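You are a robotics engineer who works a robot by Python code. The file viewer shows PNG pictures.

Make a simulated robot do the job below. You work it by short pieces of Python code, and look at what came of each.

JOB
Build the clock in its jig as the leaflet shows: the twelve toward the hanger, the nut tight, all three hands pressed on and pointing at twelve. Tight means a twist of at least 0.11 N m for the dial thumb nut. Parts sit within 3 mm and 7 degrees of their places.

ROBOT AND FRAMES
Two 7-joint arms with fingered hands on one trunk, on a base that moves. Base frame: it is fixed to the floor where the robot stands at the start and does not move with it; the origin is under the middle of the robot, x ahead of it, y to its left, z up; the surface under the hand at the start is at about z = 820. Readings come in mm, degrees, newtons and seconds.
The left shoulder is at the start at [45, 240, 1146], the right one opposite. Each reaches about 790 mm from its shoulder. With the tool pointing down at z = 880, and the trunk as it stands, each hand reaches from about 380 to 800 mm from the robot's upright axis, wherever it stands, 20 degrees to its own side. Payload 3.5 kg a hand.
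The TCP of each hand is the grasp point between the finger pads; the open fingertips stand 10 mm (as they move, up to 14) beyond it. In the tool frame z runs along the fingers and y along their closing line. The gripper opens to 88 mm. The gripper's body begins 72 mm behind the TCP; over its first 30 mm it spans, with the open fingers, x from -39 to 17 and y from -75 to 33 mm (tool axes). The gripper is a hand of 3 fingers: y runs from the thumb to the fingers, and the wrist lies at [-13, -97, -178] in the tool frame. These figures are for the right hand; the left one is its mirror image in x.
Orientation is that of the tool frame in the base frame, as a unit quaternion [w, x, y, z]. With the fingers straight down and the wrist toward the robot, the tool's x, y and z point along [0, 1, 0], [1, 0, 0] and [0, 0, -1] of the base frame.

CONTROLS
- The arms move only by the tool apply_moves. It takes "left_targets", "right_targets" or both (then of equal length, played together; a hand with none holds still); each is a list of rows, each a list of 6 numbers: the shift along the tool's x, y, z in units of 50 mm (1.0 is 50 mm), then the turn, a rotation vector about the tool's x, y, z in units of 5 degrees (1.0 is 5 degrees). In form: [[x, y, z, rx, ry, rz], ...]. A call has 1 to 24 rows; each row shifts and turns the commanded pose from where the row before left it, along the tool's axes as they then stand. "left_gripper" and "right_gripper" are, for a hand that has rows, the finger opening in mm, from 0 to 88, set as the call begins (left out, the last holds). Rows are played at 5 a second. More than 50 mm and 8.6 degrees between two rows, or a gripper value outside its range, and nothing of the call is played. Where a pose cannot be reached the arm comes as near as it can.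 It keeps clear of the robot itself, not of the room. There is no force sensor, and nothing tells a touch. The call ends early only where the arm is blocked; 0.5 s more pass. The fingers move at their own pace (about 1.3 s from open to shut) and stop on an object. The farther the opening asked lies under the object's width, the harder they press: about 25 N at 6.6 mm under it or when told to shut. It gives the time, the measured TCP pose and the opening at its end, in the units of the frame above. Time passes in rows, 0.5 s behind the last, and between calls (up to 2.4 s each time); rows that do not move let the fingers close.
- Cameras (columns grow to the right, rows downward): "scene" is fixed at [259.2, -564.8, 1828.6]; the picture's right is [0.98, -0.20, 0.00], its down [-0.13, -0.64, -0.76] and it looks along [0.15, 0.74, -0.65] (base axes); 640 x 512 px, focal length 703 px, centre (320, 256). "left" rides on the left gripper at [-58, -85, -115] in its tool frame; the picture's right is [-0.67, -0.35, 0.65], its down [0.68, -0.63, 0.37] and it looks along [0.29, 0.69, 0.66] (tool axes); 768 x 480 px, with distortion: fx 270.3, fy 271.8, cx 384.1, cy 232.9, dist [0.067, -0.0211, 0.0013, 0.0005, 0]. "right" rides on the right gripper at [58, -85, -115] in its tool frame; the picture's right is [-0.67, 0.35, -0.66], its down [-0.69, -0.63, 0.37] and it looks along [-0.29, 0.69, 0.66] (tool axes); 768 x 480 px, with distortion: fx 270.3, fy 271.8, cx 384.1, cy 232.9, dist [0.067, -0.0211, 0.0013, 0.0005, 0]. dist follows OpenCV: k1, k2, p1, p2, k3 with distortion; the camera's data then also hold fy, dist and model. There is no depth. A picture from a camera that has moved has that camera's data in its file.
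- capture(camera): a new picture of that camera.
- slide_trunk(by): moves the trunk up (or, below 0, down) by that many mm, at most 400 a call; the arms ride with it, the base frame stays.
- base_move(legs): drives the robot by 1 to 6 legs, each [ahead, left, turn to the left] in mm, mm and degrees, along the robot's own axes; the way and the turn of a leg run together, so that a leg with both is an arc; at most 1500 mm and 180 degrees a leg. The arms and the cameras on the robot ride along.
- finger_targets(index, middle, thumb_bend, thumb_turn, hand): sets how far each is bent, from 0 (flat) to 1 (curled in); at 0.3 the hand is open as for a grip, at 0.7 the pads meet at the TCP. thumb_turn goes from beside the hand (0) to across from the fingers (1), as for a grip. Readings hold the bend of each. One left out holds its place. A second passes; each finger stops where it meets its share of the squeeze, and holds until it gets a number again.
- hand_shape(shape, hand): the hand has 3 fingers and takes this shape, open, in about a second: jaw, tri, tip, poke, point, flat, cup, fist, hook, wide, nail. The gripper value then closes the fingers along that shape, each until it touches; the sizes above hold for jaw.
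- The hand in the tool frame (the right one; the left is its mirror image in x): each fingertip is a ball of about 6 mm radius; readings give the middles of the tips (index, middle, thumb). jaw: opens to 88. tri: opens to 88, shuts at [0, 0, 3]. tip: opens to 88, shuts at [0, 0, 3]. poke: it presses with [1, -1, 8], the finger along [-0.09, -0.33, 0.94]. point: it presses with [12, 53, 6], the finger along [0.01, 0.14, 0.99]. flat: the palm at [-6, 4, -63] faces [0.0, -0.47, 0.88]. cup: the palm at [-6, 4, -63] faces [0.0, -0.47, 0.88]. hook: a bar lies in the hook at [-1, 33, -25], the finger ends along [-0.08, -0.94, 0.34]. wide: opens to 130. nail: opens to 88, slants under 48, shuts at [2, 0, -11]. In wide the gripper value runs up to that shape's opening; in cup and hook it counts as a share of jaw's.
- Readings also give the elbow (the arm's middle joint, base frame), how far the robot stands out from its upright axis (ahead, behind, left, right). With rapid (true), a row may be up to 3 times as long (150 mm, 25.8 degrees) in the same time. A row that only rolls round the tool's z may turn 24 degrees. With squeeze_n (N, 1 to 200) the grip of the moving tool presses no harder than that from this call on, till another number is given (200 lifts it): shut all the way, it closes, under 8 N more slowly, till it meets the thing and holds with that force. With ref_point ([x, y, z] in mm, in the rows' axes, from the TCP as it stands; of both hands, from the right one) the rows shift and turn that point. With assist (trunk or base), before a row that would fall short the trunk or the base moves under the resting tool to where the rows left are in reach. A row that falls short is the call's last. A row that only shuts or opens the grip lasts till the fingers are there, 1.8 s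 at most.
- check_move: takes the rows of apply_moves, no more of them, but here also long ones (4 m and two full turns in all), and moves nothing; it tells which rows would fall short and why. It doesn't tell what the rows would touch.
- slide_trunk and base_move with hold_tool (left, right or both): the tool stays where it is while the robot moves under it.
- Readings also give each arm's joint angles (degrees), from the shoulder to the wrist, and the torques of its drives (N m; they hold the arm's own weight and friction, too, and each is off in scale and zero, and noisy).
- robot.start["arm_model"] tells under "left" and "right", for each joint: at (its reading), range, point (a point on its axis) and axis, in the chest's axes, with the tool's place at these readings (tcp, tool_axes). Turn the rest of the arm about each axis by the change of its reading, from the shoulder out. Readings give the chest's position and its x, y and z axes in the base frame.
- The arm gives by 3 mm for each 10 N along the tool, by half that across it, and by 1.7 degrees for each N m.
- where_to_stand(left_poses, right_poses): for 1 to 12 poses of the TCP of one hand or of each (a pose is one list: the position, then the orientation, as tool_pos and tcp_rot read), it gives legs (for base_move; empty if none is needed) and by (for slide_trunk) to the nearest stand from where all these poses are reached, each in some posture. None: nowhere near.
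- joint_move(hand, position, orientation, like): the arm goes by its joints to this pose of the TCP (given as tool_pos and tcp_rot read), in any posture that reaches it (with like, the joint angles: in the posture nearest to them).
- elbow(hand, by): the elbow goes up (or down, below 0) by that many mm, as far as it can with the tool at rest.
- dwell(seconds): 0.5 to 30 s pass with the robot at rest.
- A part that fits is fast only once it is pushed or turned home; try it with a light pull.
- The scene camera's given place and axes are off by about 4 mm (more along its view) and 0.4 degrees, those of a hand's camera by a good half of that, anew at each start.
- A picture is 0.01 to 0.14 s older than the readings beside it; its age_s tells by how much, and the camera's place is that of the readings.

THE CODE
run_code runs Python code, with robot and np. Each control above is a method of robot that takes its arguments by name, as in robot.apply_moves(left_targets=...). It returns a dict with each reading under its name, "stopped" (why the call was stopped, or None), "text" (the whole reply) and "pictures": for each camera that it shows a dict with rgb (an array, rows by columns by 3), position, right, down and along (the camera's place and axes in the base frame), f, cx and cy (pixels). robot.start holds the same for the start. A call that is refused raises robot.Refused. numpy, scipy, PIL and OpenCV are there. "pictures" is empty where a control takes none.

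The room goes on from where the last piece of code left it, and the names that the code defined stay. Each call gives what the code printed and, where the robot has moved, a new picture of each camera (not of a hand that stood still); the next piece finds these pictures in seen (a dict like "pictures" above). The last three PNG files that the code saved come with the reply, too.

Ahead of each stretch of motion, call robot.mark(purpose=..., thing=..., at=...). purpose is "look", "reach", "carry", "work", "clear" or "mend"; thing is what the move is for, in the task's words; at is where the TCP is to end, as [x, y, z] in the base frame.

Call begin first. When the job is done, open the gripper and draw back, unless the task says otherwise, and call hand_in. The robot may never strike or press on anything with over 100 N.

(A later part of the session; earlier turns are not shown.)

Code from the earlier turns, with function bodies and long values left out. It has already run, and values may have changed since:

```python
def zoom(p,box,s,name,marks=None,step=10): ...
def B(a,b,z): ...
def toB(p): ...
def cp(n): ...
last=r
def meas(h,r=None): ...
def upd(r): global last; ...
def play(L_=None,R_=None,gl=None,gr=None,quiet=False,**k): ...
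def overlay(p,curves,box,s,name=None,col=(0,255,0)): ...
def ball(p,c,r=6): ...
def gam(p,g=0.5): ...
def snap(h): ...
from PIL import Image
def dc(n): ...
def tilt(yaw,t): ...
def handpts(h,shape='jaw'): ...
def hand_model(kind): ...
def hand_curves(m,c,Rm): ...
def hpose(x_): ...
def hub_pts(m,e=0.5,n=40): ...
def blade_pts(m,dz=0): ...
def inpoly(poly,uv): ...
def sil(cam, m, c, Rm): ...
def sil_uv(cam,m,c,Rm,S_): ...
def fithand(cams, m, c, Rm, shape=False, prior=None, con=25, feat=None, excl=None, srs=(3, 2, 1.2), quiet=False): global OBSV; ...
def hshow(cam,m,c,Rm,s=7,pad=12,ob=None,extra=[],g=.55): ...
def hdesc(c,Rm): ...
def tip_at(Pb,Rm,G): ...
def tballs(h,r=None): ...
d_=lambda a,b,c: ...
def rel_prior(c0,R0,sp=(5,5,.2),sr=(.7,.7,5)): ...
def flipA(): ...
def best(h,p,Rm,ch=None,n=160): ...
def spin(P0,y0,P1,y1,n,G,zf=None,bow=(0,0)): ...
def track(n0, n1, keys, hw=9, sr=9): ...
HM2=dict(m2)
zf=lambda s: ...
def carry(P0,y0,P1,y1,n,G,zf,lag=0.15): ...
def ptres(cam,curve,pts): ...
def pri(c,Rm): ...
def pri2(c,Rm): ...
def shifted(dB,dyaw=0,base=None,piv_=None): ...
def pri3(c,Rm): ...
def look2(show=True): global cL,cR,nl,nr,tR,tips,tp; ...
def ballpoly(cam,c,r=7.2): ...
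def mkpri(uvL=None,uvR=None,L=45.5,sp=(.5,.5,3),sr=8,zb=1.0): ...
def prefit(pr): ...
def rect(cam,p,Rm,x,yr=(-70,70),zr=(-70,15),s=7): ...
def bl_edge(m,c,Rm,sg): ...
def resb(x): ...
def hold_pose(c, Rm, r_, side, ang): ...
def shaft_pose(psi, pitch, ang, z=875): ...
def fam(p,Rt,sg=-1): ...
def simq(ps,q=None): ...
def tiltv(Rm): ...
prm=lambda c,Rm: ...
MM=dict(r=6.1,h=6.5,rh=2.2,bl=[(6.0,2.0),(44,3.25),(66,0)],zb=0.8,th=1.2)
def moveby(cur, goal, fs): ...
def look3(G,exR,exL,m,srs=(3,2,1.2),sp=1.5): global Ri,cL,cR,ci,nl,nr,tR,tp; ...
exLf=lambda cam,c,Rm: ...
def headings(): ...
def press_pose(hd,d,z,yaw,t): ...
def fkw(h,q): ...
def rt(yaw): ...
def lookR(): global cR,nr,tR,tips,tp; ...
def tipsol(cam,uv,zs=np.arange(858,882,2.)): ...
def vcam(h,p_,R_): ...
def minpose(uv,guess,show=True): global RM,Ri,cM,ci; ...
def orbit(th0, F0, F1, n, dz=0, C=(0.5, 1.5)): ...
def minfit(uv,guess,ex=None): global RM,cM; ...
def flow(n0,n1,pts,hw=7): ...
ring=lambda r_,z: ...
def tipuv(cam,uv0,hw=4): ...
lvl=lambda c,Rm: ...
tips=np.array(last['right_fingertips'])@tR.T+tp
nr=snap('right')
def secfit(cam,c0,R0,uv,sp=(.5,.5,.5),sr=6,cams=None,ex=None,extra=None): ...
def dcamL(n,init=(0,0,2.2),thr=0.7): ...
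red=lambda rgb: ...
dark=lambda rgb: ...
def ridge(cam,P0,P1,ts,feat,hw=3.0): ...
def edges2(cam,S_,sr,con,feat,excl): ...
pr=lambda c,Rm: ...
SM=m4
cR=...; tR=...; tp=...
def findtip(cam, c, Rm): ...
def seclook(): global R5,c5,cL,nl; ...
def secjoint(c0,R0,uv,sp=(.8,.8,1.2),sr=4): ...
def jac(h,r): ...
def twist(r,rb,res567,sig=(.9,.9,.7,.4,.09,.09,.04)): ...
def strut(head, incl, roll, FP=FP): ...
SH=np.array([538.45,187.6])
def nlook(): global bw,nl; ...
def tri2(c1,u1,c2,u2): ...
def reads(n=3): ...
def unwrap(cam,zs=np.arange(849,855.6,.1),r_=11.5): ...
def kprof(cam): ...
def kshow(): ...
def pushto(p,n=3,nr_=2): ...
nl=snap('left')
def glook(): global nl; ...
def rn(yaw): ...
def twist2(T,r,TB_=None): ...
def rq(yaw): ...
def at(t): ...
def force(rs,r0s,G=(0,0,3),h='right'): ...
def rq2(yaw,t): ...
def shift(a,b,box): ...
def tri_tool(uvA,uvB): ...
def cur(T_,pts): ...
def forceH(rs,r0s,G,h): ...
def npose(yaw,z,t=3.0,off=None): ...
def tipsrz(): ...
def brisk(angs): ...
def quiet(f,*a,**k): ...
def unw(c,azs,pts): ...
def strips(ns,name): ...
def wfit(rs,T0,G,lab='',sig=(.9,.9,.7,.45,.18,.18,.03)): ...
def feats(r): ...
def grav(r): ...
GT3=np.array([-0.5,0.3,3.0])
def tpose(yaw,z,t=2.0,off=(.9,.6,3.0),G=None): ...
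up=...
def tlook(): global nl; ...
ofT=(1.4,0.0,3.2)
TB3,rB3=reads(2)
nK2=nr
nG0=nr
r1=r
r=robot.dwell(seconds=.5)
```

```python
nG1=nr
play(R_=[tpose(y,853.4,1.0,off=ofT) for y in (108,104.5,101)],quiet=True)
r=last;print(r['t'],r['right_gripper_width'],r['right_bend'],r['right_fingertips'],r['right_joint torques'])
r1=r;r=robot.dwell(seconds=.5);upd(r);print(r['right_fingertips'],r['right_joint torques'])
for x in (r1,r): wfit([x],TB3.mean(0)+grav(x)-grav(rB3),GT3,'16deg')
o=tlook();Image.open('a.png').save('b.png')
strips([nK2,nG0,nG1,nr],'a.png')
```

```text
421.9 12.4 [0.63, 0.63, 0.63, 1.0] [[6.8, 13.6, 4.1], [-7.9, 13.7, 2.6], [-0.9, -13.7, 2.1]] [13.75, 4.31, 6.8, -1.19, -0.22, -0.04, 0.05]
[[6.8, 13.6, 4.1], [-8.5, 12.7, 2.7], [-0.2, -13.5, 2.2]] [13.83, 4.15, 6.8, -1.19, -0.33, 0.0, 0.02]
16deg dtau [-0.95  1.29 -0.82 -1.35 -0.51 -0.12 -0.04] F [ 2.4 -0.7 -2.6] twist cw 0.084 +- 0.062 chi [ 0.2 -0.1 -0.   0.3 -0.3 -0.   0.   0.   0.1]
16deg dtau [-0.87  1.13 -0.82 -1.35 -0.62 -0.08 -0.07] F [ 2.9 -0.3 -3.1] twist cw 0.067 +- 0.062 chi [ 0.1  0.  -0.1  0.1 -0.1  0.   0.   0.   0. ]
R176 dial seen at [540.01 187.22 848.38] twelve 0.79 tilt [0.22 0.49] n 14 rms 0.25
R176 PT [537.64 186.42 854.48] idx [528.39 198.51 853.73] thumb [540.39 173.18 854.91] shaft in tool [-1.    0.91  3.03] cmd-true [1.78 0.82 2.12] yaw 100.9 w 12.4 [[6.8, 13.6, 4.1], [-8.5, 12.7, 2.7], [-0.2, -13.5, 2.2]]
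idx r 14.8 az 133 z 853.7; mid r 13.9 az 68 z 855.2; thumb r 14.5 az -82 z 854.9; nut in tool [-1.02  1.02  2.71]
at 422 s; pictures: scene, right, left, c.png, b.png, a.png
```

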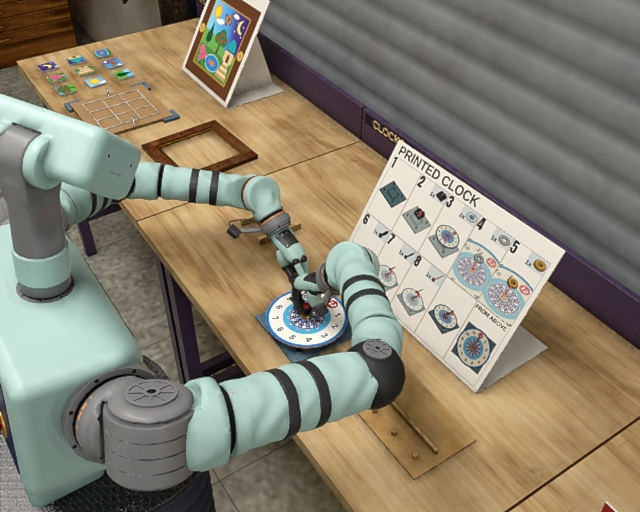

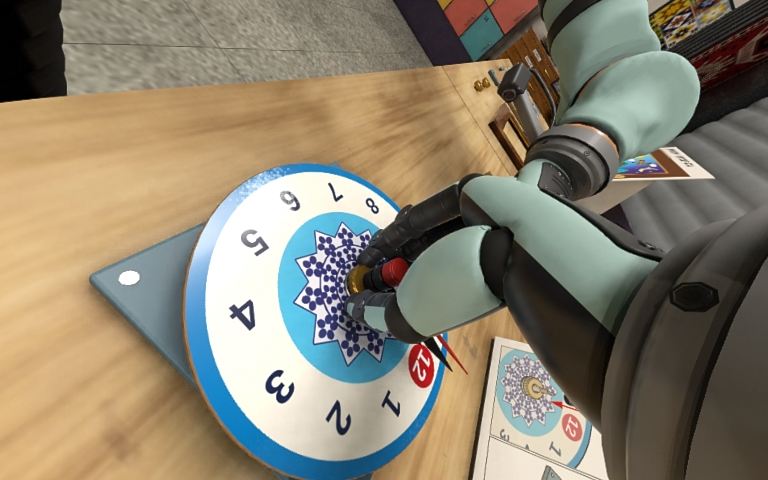

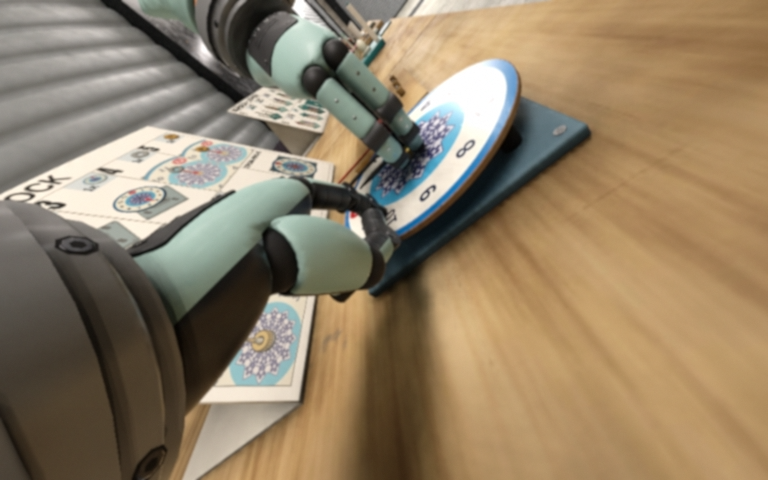

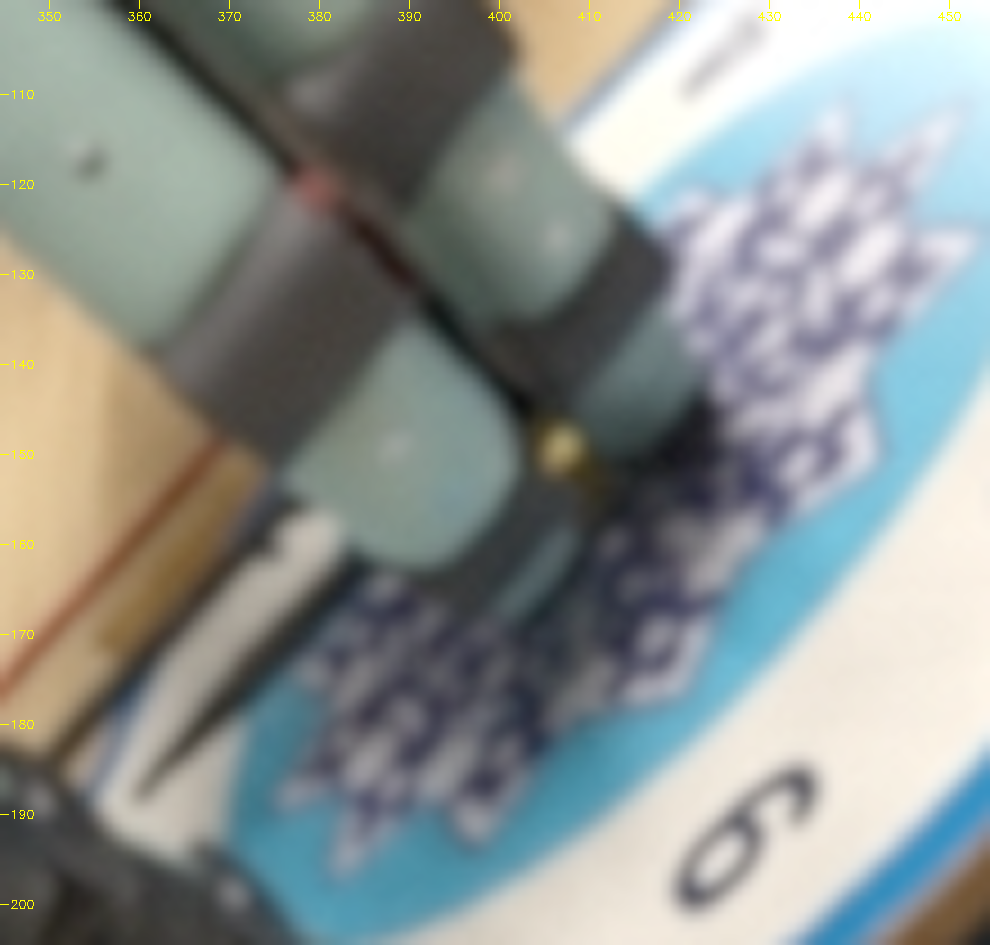

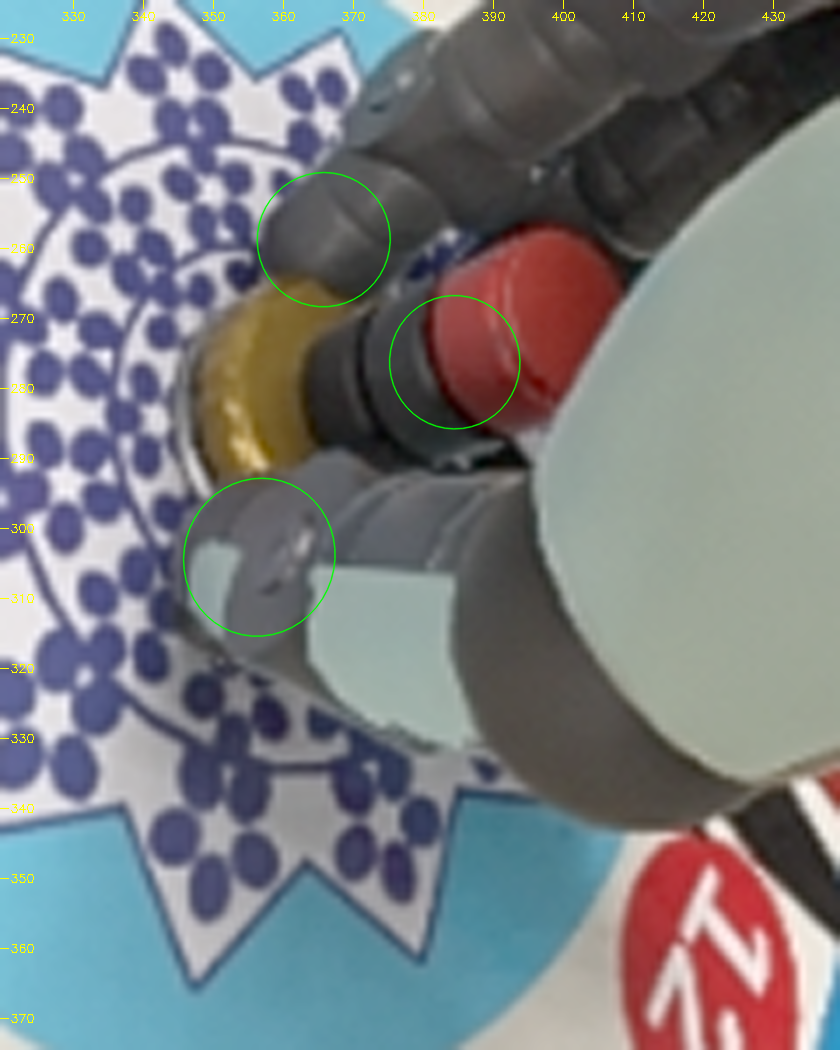

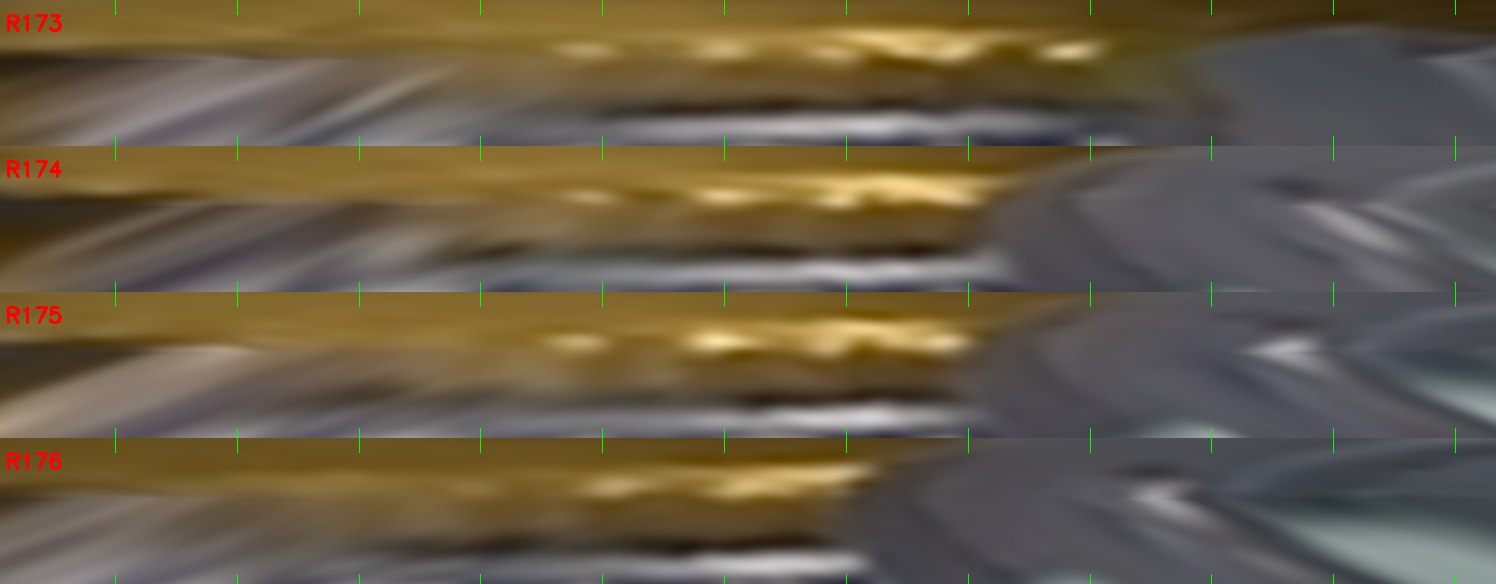

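```python
print(HM2['bl'],MM['bl'],SM['bl'])
nG2=nr
ofT=(1.6,0.4,3.2)
play(R_=[tpose(y,853.4,1.0,off=ofT) for y in (97.5,93.5,90)],quiet=True)
r=last;print(r['t'],r['right_gripper_width'],r['right_bend'],r['right_fingertips'],r['right_joint torques'])
r1=r;r=robot.dwell(seconds=.5);upd(r);print(r['right_fingertips'],r['right_joint torques'])
for x in (r1,r): wfit([x],TB3.mean(0)+grav(x)-grav(rB3),GT3,'27deg')
o=tlook();Image.open('a.png').save('b.png')
azs=np.arange(-215,-45,.25);strips([nG0,nG1,nG2,nr],'a.png')
```

```text
[(6.3, np.float64(2.836086129223996)), (np.float64(31.09923827371422), np.float64(5.000028182064208)), (np.float64(45.5), 0)] [(6.0, 2.0), (44, 3.25), (66, 0)] [(6.0, np.float64(0.9300228889587507)), (np.float64(46.37121523574387), np.float64(1.2052170093011096)), (np.float64(70.28295547708639), 0)]
423.4 12.2 [0.63, 0.63, 0.63, 1.0] [[6.8, 13.6, 4.1], [-7.8, 13.7, 2.5], [-1.1, -14.4, 1.3]] [14.09, 4.21, 7.07, -1.11, -0.08, 0.18, 0.11]
[[6.8, 13.6, 4.1], [-7.3, 13.8, 2.8], [-0.6, -13.7, 2.7]] [13.71, 3.95, 6.8, -0.87, -0.09, -0.03, 0.07]
27deg dtau [-0.33  0.96 -0.68 -0.99 -0.27  0.09  0.02] F [ 2.1  0.4 -1.9] twist cw 0.130 +- 0.062 chi [-0.1 -0.3  0.4  0.1 -0.3 -0.2  0.1  0.   0.1]
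27deg dtau [-0.7   0.71 -0.95 -0.76 -0.28 -0.12 -0.02] F [ 1.4 -0.2 -2.4] twist cw 0.063 +- 0.063 chi [-0.1 -0.2  0.2  0.  -0.1 -0.1  0.   0.   0. ]
R177 dial seen at [537.86 185.74 849.25] twelve 0.37 tilt [0.3  0.67] n 14 rms 0.20
R177 PT [537.27 186.89 854.57] idx [530.38 200.47 853.9 ] thumb [537.97 173.19 854.43] shaft in tool [-1.18  0.6   3.02] cmd-true [2.28 0.85 2.03] yaw 90.4 w 12.2 [[6.8, 13.6, 4.1], [-7.3, 13.8, 2.8], [-0.6, -13.7, 2.7]]
idx r 15.2 az 122 z 853.9; mid r 14.4 az 65 z 855.2; thumb r 14.4 az -92 z 854.4; nut in tool [-1.18  0.71  2.79]
at 424 s; pictures: scene, right, c.png, b.png, a.png
```

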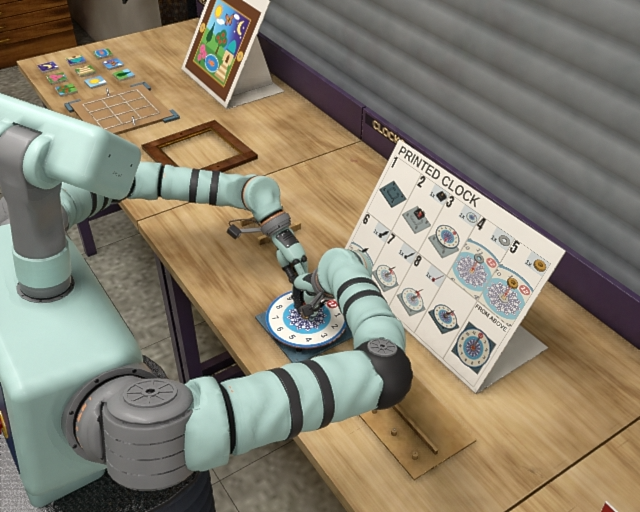

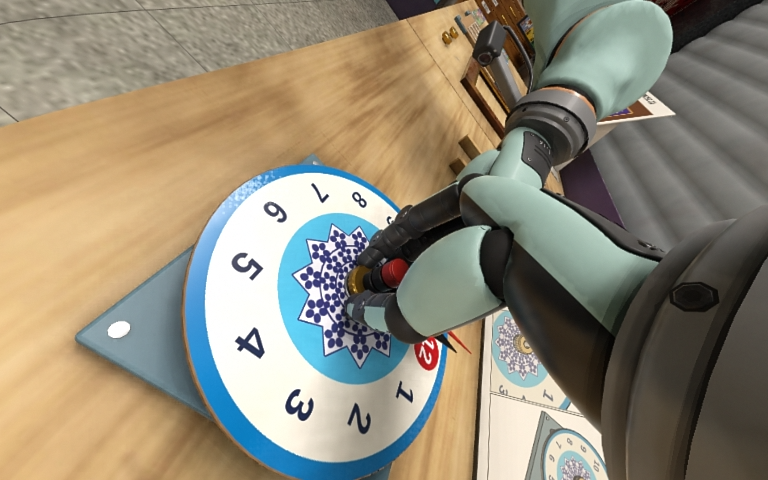

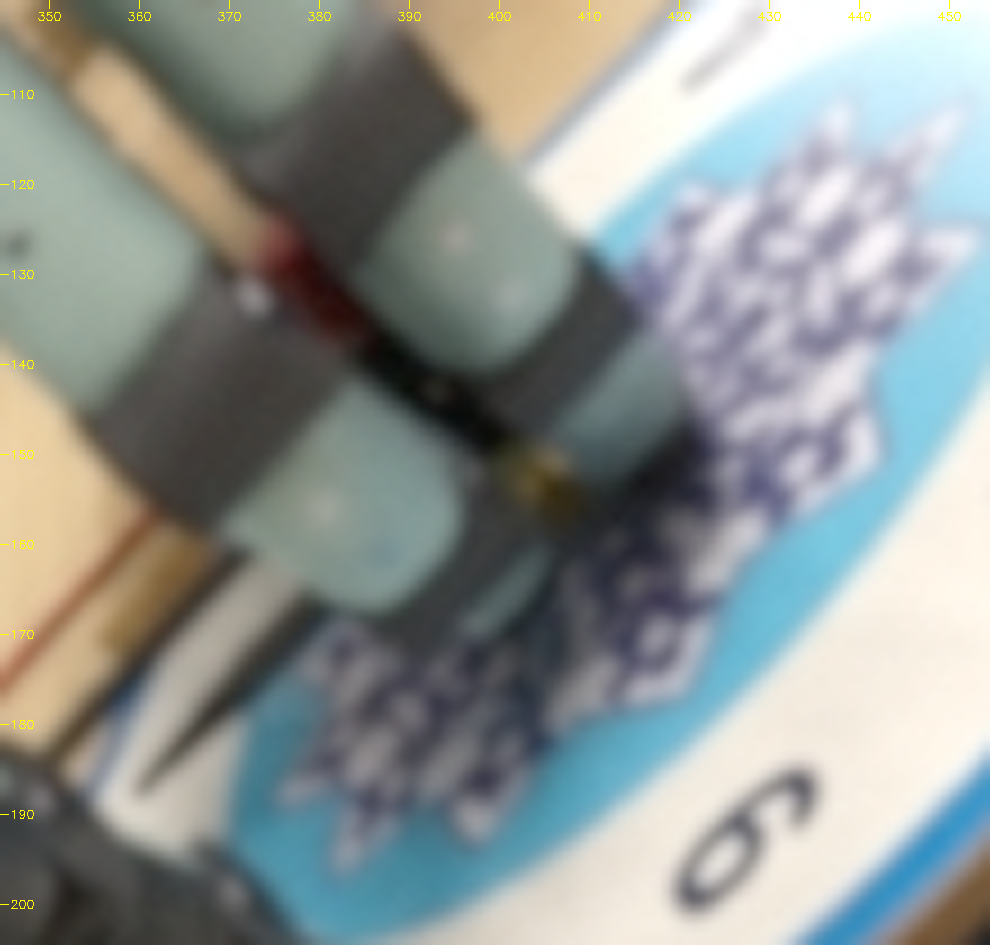

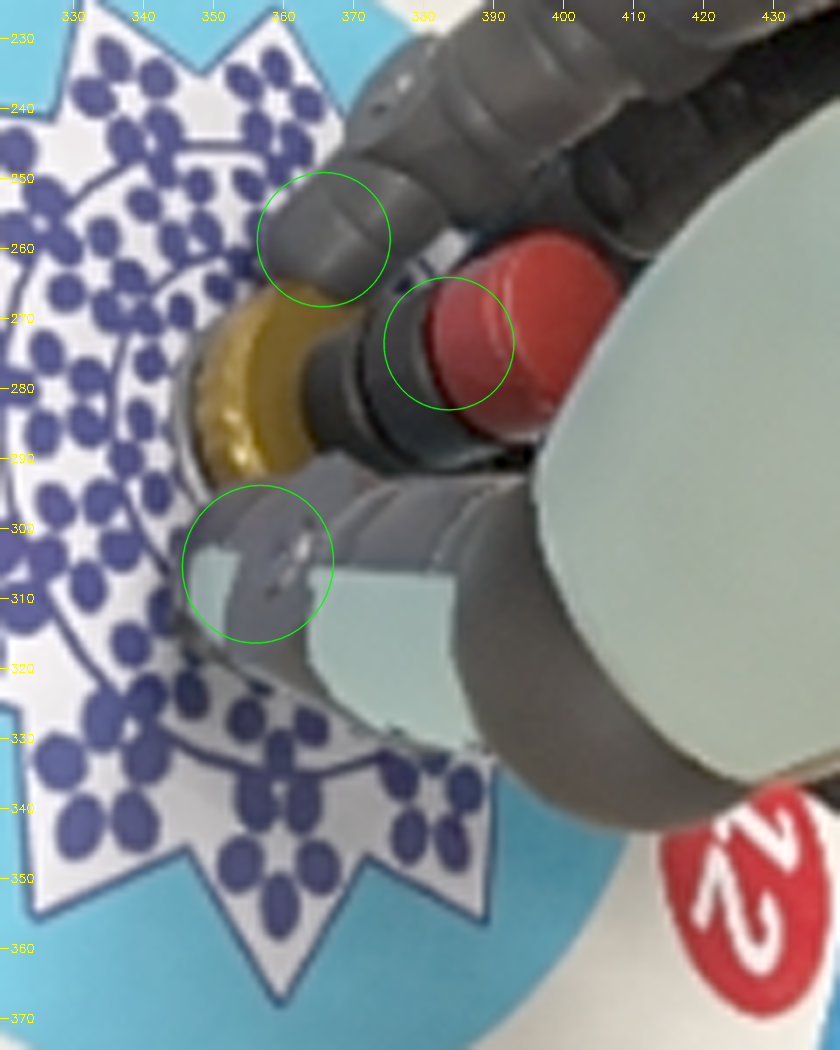

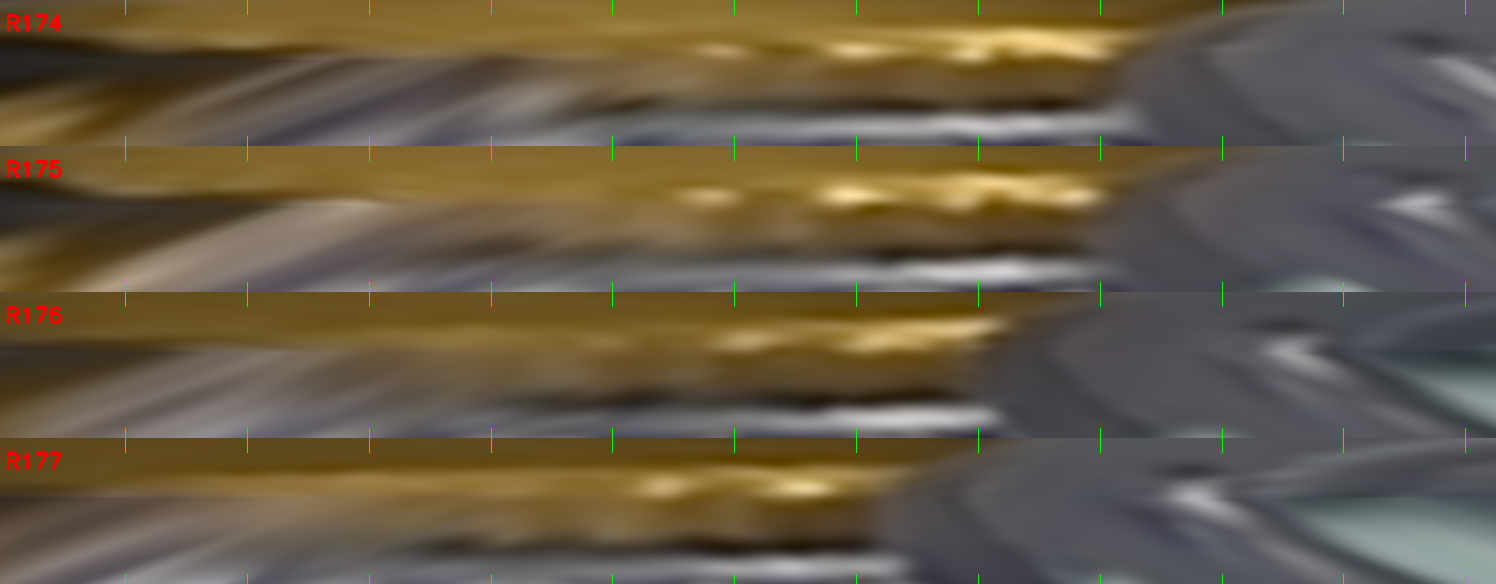

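```python
def ofy(y): return (np.interp(y,[85,101,117,126],[2.2,1.8,1.3,1.1]),np.interp(y,[85,101,117,126],[.6,.6,.3,.3]),3.2)
def tp_(y,z): return tpose(y,z,1.0,off=ofy(y))
def twist_now(lab,n=2):
    rs=[last]
    for k in range(n-1):
        r=robot.dwell(seconds=.5);upd(r);rs.append(r)
    for x in rs: print(x['t'],x['right_gripper_width'],x['right_fingertips'],x['right_joint torques'])
    for x in rs: wfit([x],TB3.mean(0)+grav(x)-grav(rB3),GT3,lab)
def regrip(y0,y1=126):
    n=int(np.ceil((y1-y0)/8))
    play(R_=[tp_(y0,854.2),tp_(y0,855.2)]+[tp_(y,855.4) for y in np.linspace(y0,y1,n+1)[1:-1]]+[tp_(y1,855.0)],gr=24,quiet=True)
    print('open',last['right_joint torques']);wfit([last],TB3.mean(0)+grav(last)-grav(rB3),GT3,'open')
    o=tlook();return o
robot.mark(purpose='work',thing='dial thumb nut',at=[float(x) for x in tp_(85,853.4)[0]])
o=regrip(90);nO=nr
g=tR.T@(B(*SH,854.8)-tp)
if abs(g[0]+.7)<1.5 and abs(g[1]-.4)<1.5 and o[2,1]<-49:
    play(R_=[tp_(126,z) for z in (854.6,854.2,853.8,853.4)],gr=7.3,quiet=True)
    o=tlook();nH0=nr
    if (o[:,0]>13.3).all() and (o[:,2]<856.3).all():
        play(R_=[tp_(y,853.4) for y in (123,118,113,108,104)],quiet=True);twist_now('s2a');o=tlook();nH1=nr
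        Image.open('a.png').save('b.png');azs=np.arange(-215,-45,.25);strips([nO,nH0,nH1],'a.png')
```

```text
open [14.93, 2.31, 6.37, -0.04, 0.38, 0.05, 0.04]
open dtau [-0.35 -0.4  -0.58 -0.31 -0.08  0.04 -0.05] F [ 0.4  0.7 -1.6] twist cw -0.015 +- 0.064 chi [-0.2  0.2  0.3  0.5 -0.3  0.1  0.   0.   0.1]
R178 dial seen at [539.12 186.47 849.58] twelve 0.79 tilt [0.18 0.64] n 10 rms 0.19
R178 PT [538.58 186.59 854.72] idx [522.63 197.28 855.32] thumb [549.37 170.72 853.89] shaft in tool [-0.43  0.82  3.03] cmd-true [0.76 0.82 3.48] yaw 125.7 w 24.0 [[6.7, 18.0, 2.8], [-7.0, 18.3, 2.6], [0.5, -19.2, 3.3]]
idx r 18.5 az 149 z 855.3; mid r 18.6 az 105 z 855.7; thumb r 20.1 az -57 z 853.9; nut in tool [-0.49  0.9   2.95]
R179 dial seen at [538.   186.49 848.22] twelve 0.44 tilt [0.27 0.67] n 10 rms 0.17
R179 PT [539.3  185.97 853.85] idx [524.44 192.98 853.56] thumb [546.97 175.09 853.97] shaft in tool [-0.21  1.74  3.05] cmd-true [0.03 1.44 2.75] yaw 126.1 w 14.0 [[7.9, 14.4, 3.6], [-9.2, 13.1, 3.3], [0.2, -13.3, 2.5]]
idx r 15.0 az 159 z 853.6; mid r 14.4 az 88 z 854.0; thumb r 15.1 az -56 z 854.0; nut in tool [-0.28  1.85  2.1 ]
430.2 13.0 [[8.1, 13.2, 3.5], [-8.5, 11.2, 3.0], [-4.3, -12.6, 2.3]] [14.7, 2.58, 7.84, -0.23, 0.26, 0.26, 0.1]
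430.7 12.9 [[6.9, 14.3, 2.4], [-8.5, 10.8, 3.1], [-2.1, -13.1, 1.9]] [13.48, 2.28, 6.36, 1.05, 0.6, -0.22, 0.27]
s2a dtau [-0.08 -0.38  0.27 -0.44 -0.05  0.19  0.01] F [ 1.   1.1 -0.7] twist cw 0.063 +- 0.062 chi [ 0.1  0.3 -0.3  0.4 -0.2  0.2  0.  -0.   0. ]
s2a dtau [-1.29 -0.68 -1.21  0.84  0.29 -0.29  0.18] F [-3.2 -0.8 -1.5] twist cw 0.119 +- 0.062 chi [-0.1 -0.1  0.2 -0.2  0.1 -0.1 -0.   0.  -0. ]
R180 dial seen at [538.71 185.97 848.25] twelve 0.22 tilt [0.3  0.56] n 15 rms 0.24
R180 PT [540.16 187.36 854.09] idx [529.95 199.49 855.05] thumb [545.43 175.15 854.82] shaft in tool [1.62 0.56 3.  ] cmd-true [-0.41  0.42  2.51] yaw 104.3 w 12.9 [[6.9, 14.3, 2.4], [-8.5, 10.8, 3.1], [-2.1, -13.1, 1.9]]
idx r 14.6 az 126 z 855.1; mid r 14.3 az 59 z 854.4; thumb r 14.3 az -61 z 854.8; nut in tool [1.59 0.68 2.29]
at 431 s; pictures: scene, right, c.png, b.png, a.png
```

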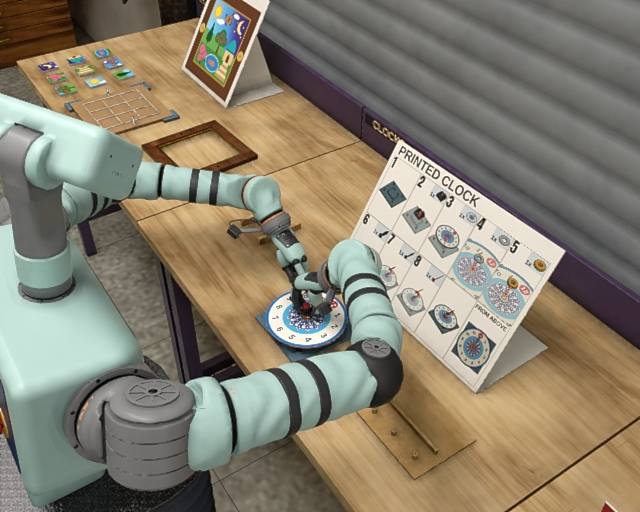

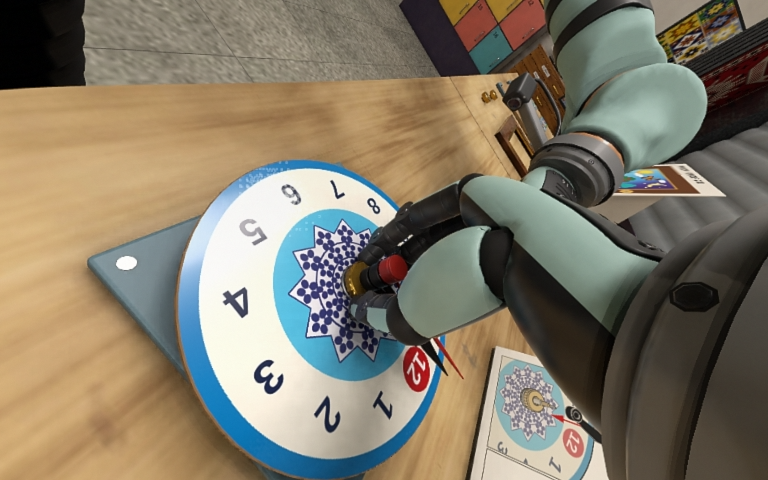

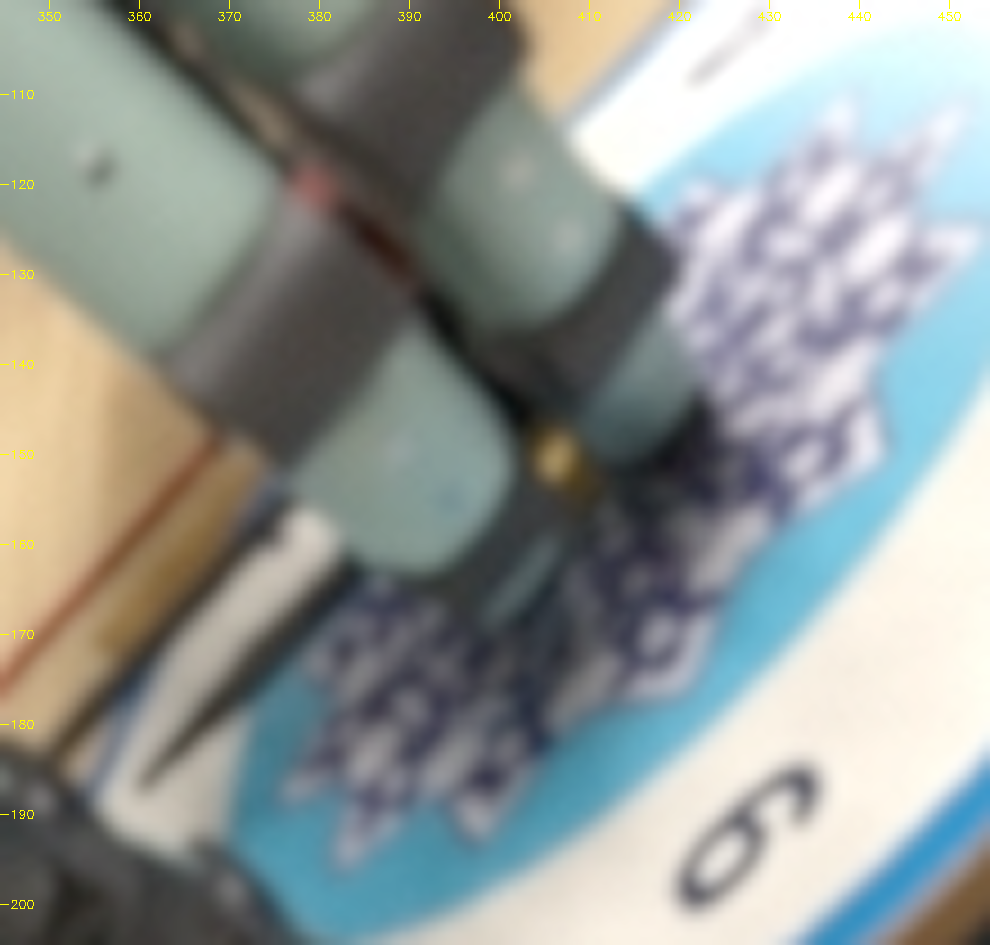

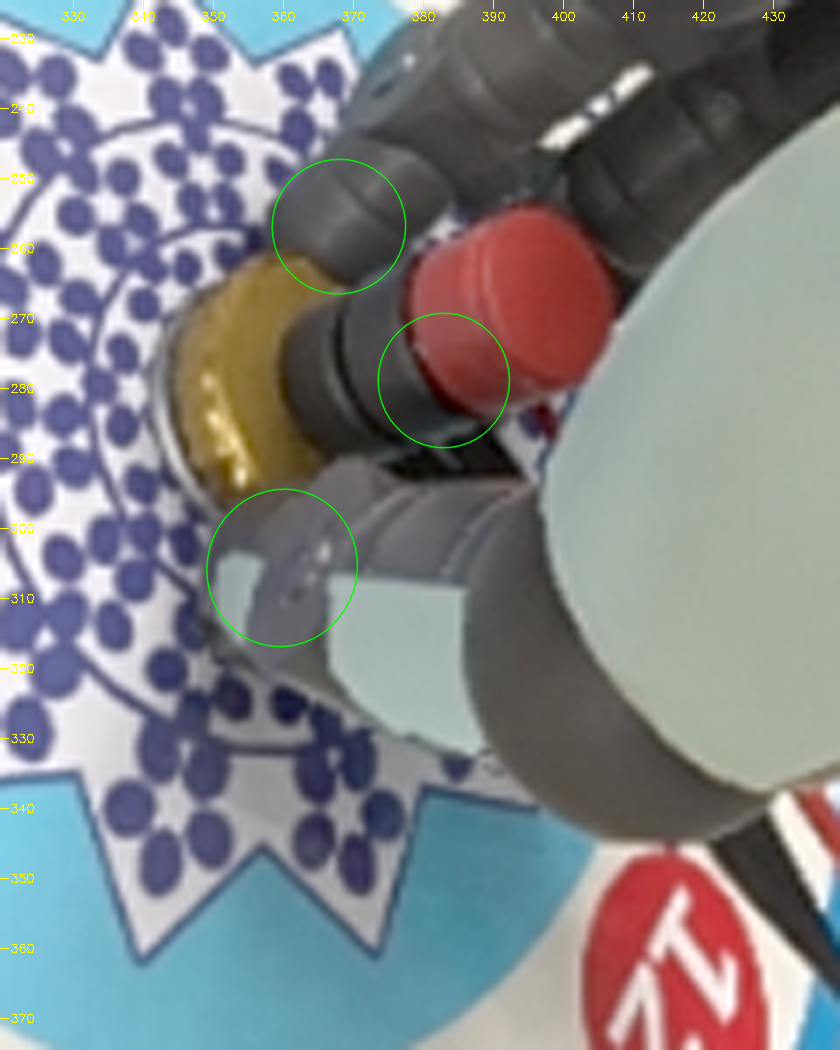

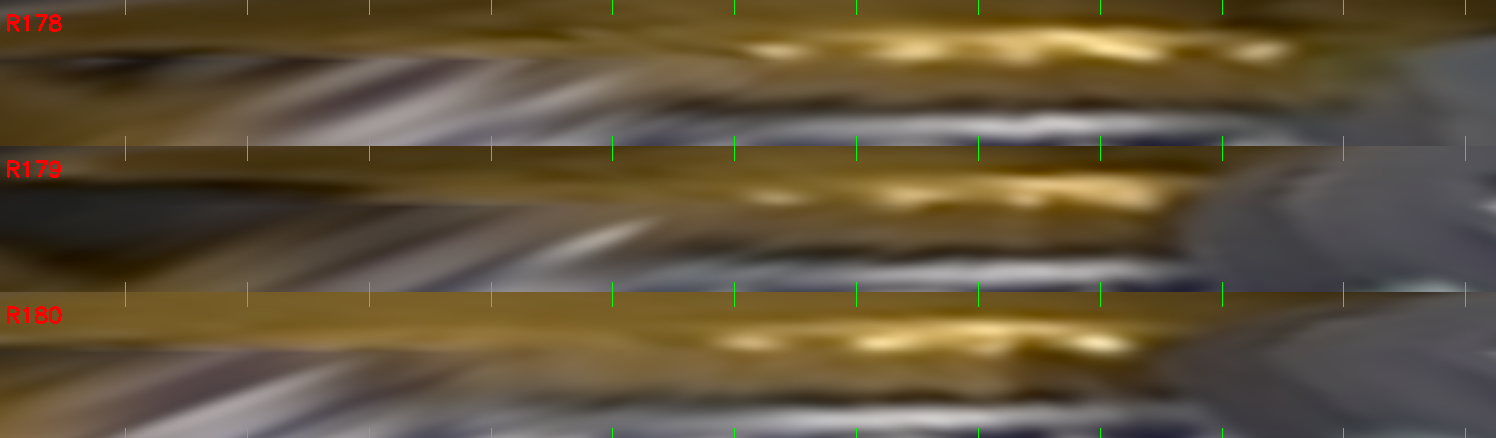

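```python
def tq(y,gx,z=853.4): return tpose(y,z,1.0,off=ofy(y),G=np.array([gx,0.3,3.0]))
play(R_=[tq(y,gx) for y,gx in ((101,-1.0),(97.5,-1.6),(94,-2.2),(90.5,-2.7))],quiet=True);twist_now('s2b');o=tlook();nH2=nr
Image.open('a.png').save('b.png');strips([nH0,nH1,nH2],'a.png')
```

```text
431.9 13.0 [[6.9, 14.3, 2.4], [-8.5, 12.1, 3.3], [-3.3, -12.5, 2.6]] [12.12, 1.36, 7.03, 1.49, 1.04, -0.2, 0.31]
432.4 13.0 [[7.6, 12.6, 3.7], [-8.5, 12.1, 3.3], [-2.2, -13.0, 2.1]] [12.73, 1.06, 6.61, 1.25, 0.97, -0.27, 0.3]
s2b dtau [-2.34 -1.96 -0.71  1.75  0.85 -0.29  0.22] F [-5.5 -0.1 -1.1] twist cw 0.077 +- 0.063 chi [ 0.8 -0.1 -0.5  0.5 -0.6  0.   0.1  0.   0.1]
s2b dtau [-1.73 -2.27 -1.13  1.51  0.78 -0.36  0.21] F [-5.2 -0.2 -1.5] twist cw 0.079 +- 0.063 chi [ 0.   0.4 -0.1  0.7 -0.6  0.2  0.  -0.   0.1]
R181 dial seen at [538.62 185.43 850.35] twelve 0.18 tilt [0.36 0.91] n 13 rms 0.15
R181 PT [539.77 186.97 854.06] idx [531.96 199.46 853.75] thumb [542.19 173.99 854.51] shaft in tool [1.31 0.55 3.01] cmd-true [-1.94  0.96  2.54] yaw 91.0 w 13.0 [[7.6, 12.6, 3.7], [-8.5, 12.1, 3.3], [-2.2, -13.0, 2.1]]
idx r 13.5 az 119 z 853.8; mid r 15.1 az 50 z 854.2; thumb r 14.1 az -75 z 854.5; nut in tool [1.3  0.68 2.27]
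at 432 s; pictures: scene, right, c.png, b.png, a.png
```

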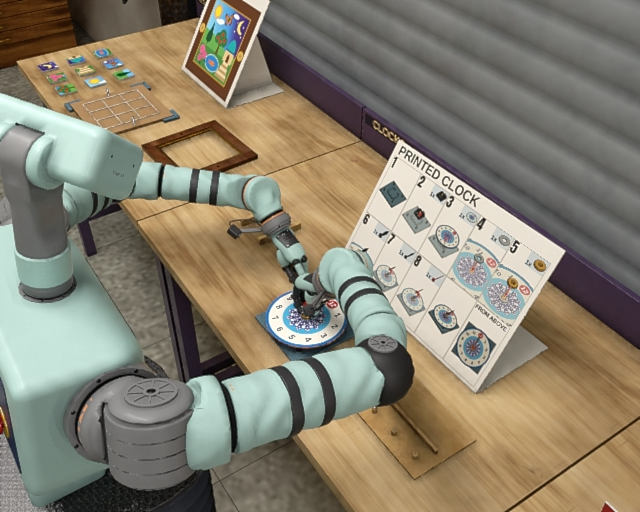

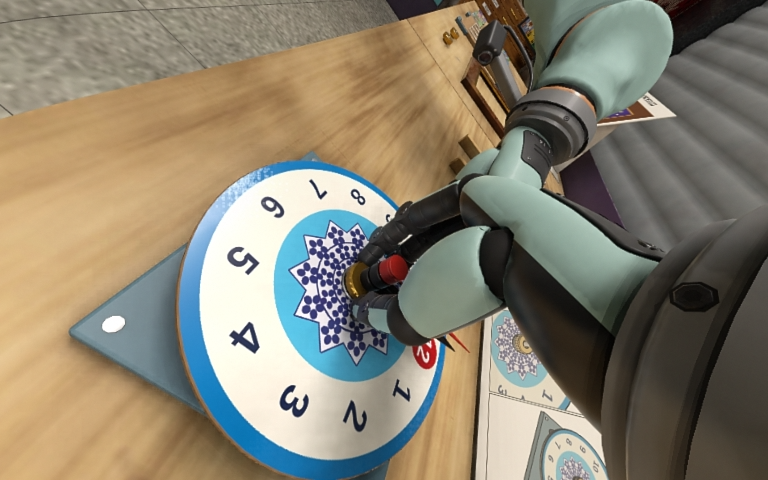

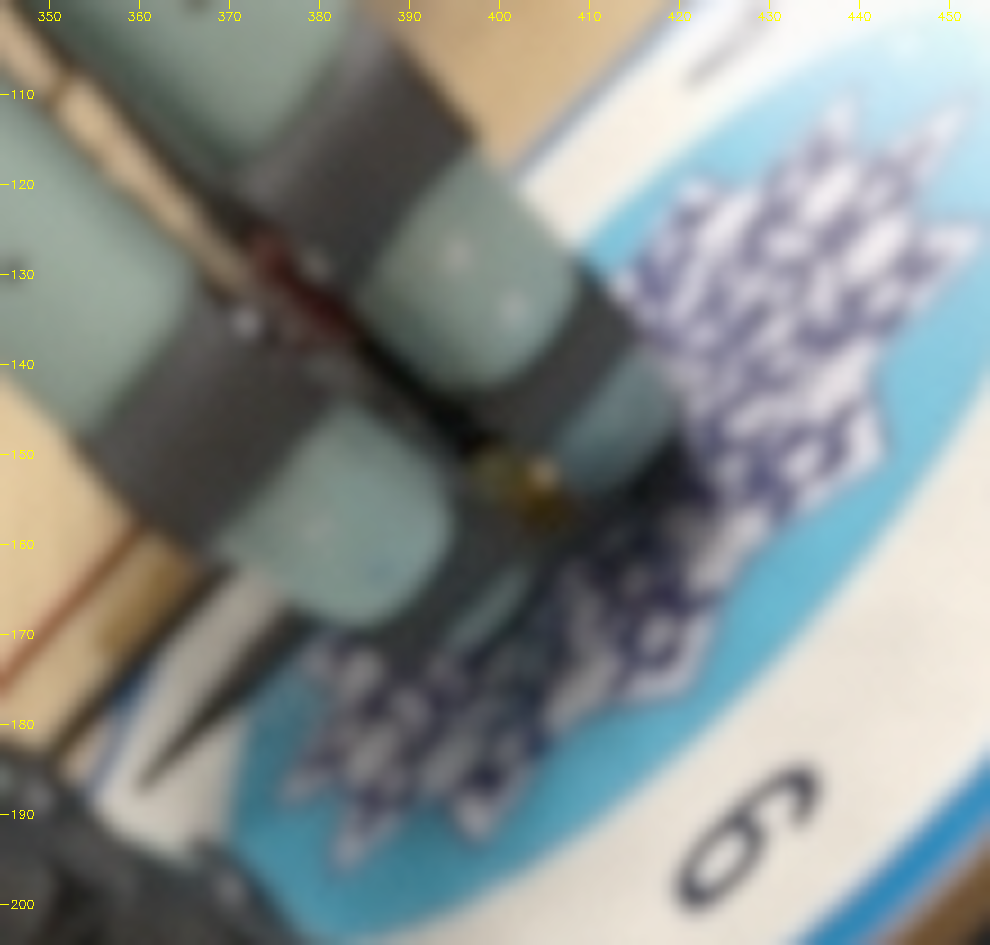

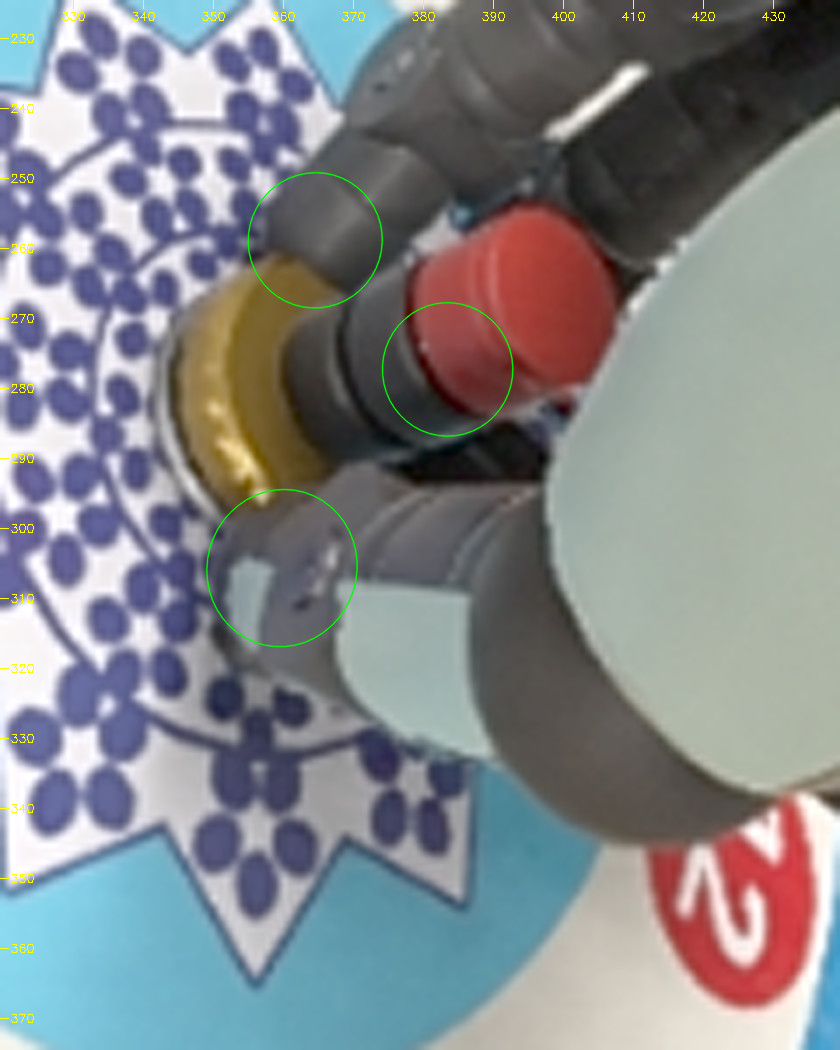

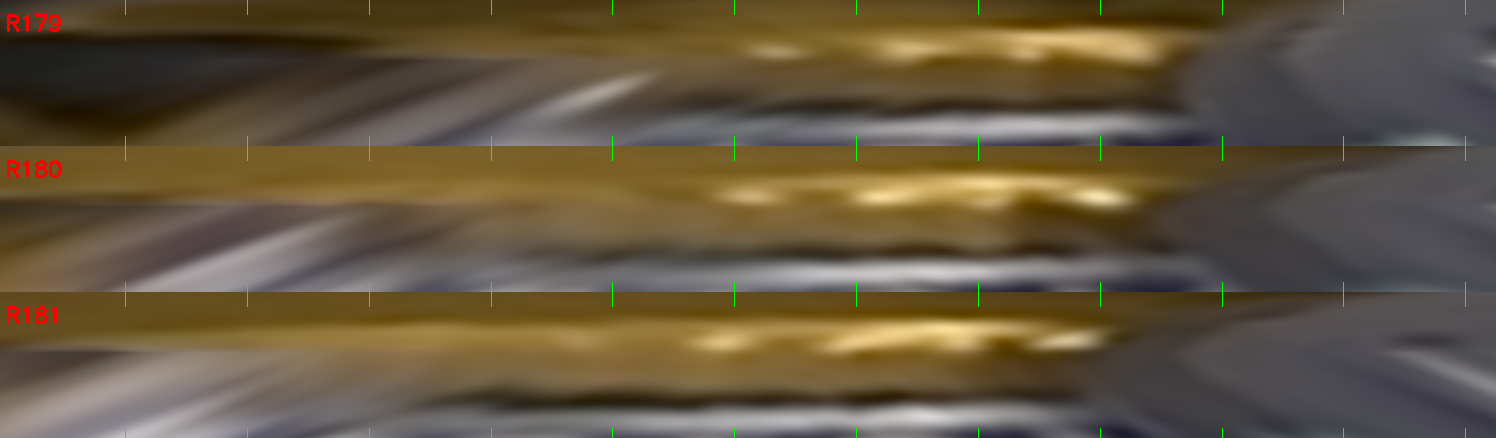

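```python
def regrip2(y0,y1,gx0,gx1):
    n=int(np.ceil((y1-y0)/8));ys=np.linspace(y0,y1,n+1);gs=np.linspace(gx0,gx1,n+1)
    play(R_=[tq(y0,gx0,854.2),tq(y0,gx0,855.2)]+[tq(y,g,855.4) for y,g in zip(ys[1:-1],gs[1:-1])]+[tq(y1,gx1,855.0)],gr=25,quiet=True)
    wfit([last],TB3.mean(0)+grav(last)-grav(rB3),GT3,'open');return tlook()
o=regrip2(90.5,129,-1.5,-1.8);nO=nr
g=tR.T@(B(*SH,854.8)-tp)
if abs(g[0]+1.8)<1.3 and abs(g[1]-.4)<1.5 and o[2,1]<-50:
    play(R_=[tq(129,-1.8,z) for z in (854.6,854.2,853.8,853.4,853.4)],gr=0,quiet=True,squeeze_n=200)
    wfit([last],TB3.mean(0)+grav(last)-grav(rB3),GT3,'shut')
    o=tlook();nH0=nr
    if (o[:,0]>12.8).all() and (o[:,2]<856.3).all():
        play(R_=[tq(y,-1.8) for y in (126,122,118,114)],quiet=True);twist_now('s3a');o=tlook();nH1=nr
        Image.open('a.png').save('b.png');strips([nH2,nO,nH0,nH1],'a.png')
```

```text
open dtau [ 0.29  0.11 -0.47 -0.02 -0.08 -0.02 -0.01] F [ 0.2 -0.1 -0.3] twist cw -0.000 +- 0.064 chi [-0.5 -0.   0.5 -0.1  0.1 -0.1 -0.  -0.  -0. ]
R182 dial seen at [537.4  185.62 849.  ] twelve 0.25 tilt [0.33 0.83] n 10 rms 0.29
R182 PT [538.36 185.76 854.49] idx [521.55 195.91 854.86] thumb [550.46 171.08 854.92] shaft in tool [-1.17  1.29  3.06] cmd-true [-0.02  0.83  3.7 ] yaw 129.2 w 25.7 [[6.6, 18.5, 3.1], [-7.9, 17.9, 4.4], [-0.1, -19.0, 2.0]]
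idx r 18.8 az 154 z 854.9; mid r 17.9 az 107 z 853.8; thumb r 20.4 az -54 z 854.9; nut in tool [-1.23  1.38  2.75]
shut dtau [ 0.05  0.44 -0.15 -0.83 -0.4   0.15 -0.09] F [ 2.6  0.7 -1.5] twist cw 0.016 +- 0.064 chi [-0.1  0.2  0.   0.3 -0.1  0.1  0.  -0.   0. ]
R183 dial seen at [538.19 185.21 849.05] twelve 1.02 tilt [0.35 0.85] n 10 rms 0.24
R183 PT [537.17 185.95 854.08] idx [523.39 189.9  854.71] thumb [545.25 174.84 854.46] shaft in tool [-1.97  0.42  3.04] cmd-true [1.18 0.65 2.52] yaw 128.6 w 15.2 [[8.3, 11.7, 2.6], [-5.6, 14.2, 2.7], [0.6, -13.7, 2.2]]
idx r 15.2 az 171 z 854.7; mid r 14.1 az 114 z 854.9; thumb r 14.5 az -62 z 854.5; nut in tool [-2.04  0.52  2.32]
437.4 14.7 [[7.5, 12.1, 2.7], [-8.7, 14.0, 2.6], [-2.1, -13.2, 0.5]] [14.93, 2.1, 7.3, 0.14, 0.37, 0.28, 0.11]
437.9 14.4 [[7.9, 13.9, 1.9], [-7.7, 10.6, 2.6], [0.8, -13.2, 1.4]] [13.02, 1.44, 5.9, 2.38, 1.05, -0.62, 0.35]
s3a dtau [-0.06 -0.72 -0.06 -0.13 -0.02  0.23  0.02] F [ 0.5  1.6 -1.2] twist cw 0.071 +- 0.063 chi [-0.2  0.2  0.   0.1  0.   0.1 -0.  -0.  -0. ]
s3a dtau [-1.99 -1.39 -1.42  2.12  0.66 -0.67  0.26] F [-7.1 -2.  -0.7] twist cw 0.044 +- 0.063 chi [-0.  -0.4  0.1 -0.7  0.4 -0.2 -0.   0.  -0.1]
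R184 dial seen at [538.34 185.74 848.15] twelve 0.31 tilt [0.31 0.7 ] n 12 rms 0.30
R184 PT [540.8  187.   853.73] idx [527.91 196.42 855.19] thumb [545.48 174.59 854.93] shaft in tool [1.94 1.42 3.03] cmd-true [-2.48 -0.01  2.87] yaw 114.1 w 14.4 [[7.9, 13.9, 1.9], [-7.7, 10.6, 2.6], [0.8, -13.2, 1.4]]
idx r 13.7 az 140 z 855.2; mid r 13.2 az 68 z 854.5; thumb r 14.8 az -62 z 854.9; nut in tool [1.89 1.54 1.96]
at 438 s; pictures: scene, right, left, c.png, b.png, a.png
```

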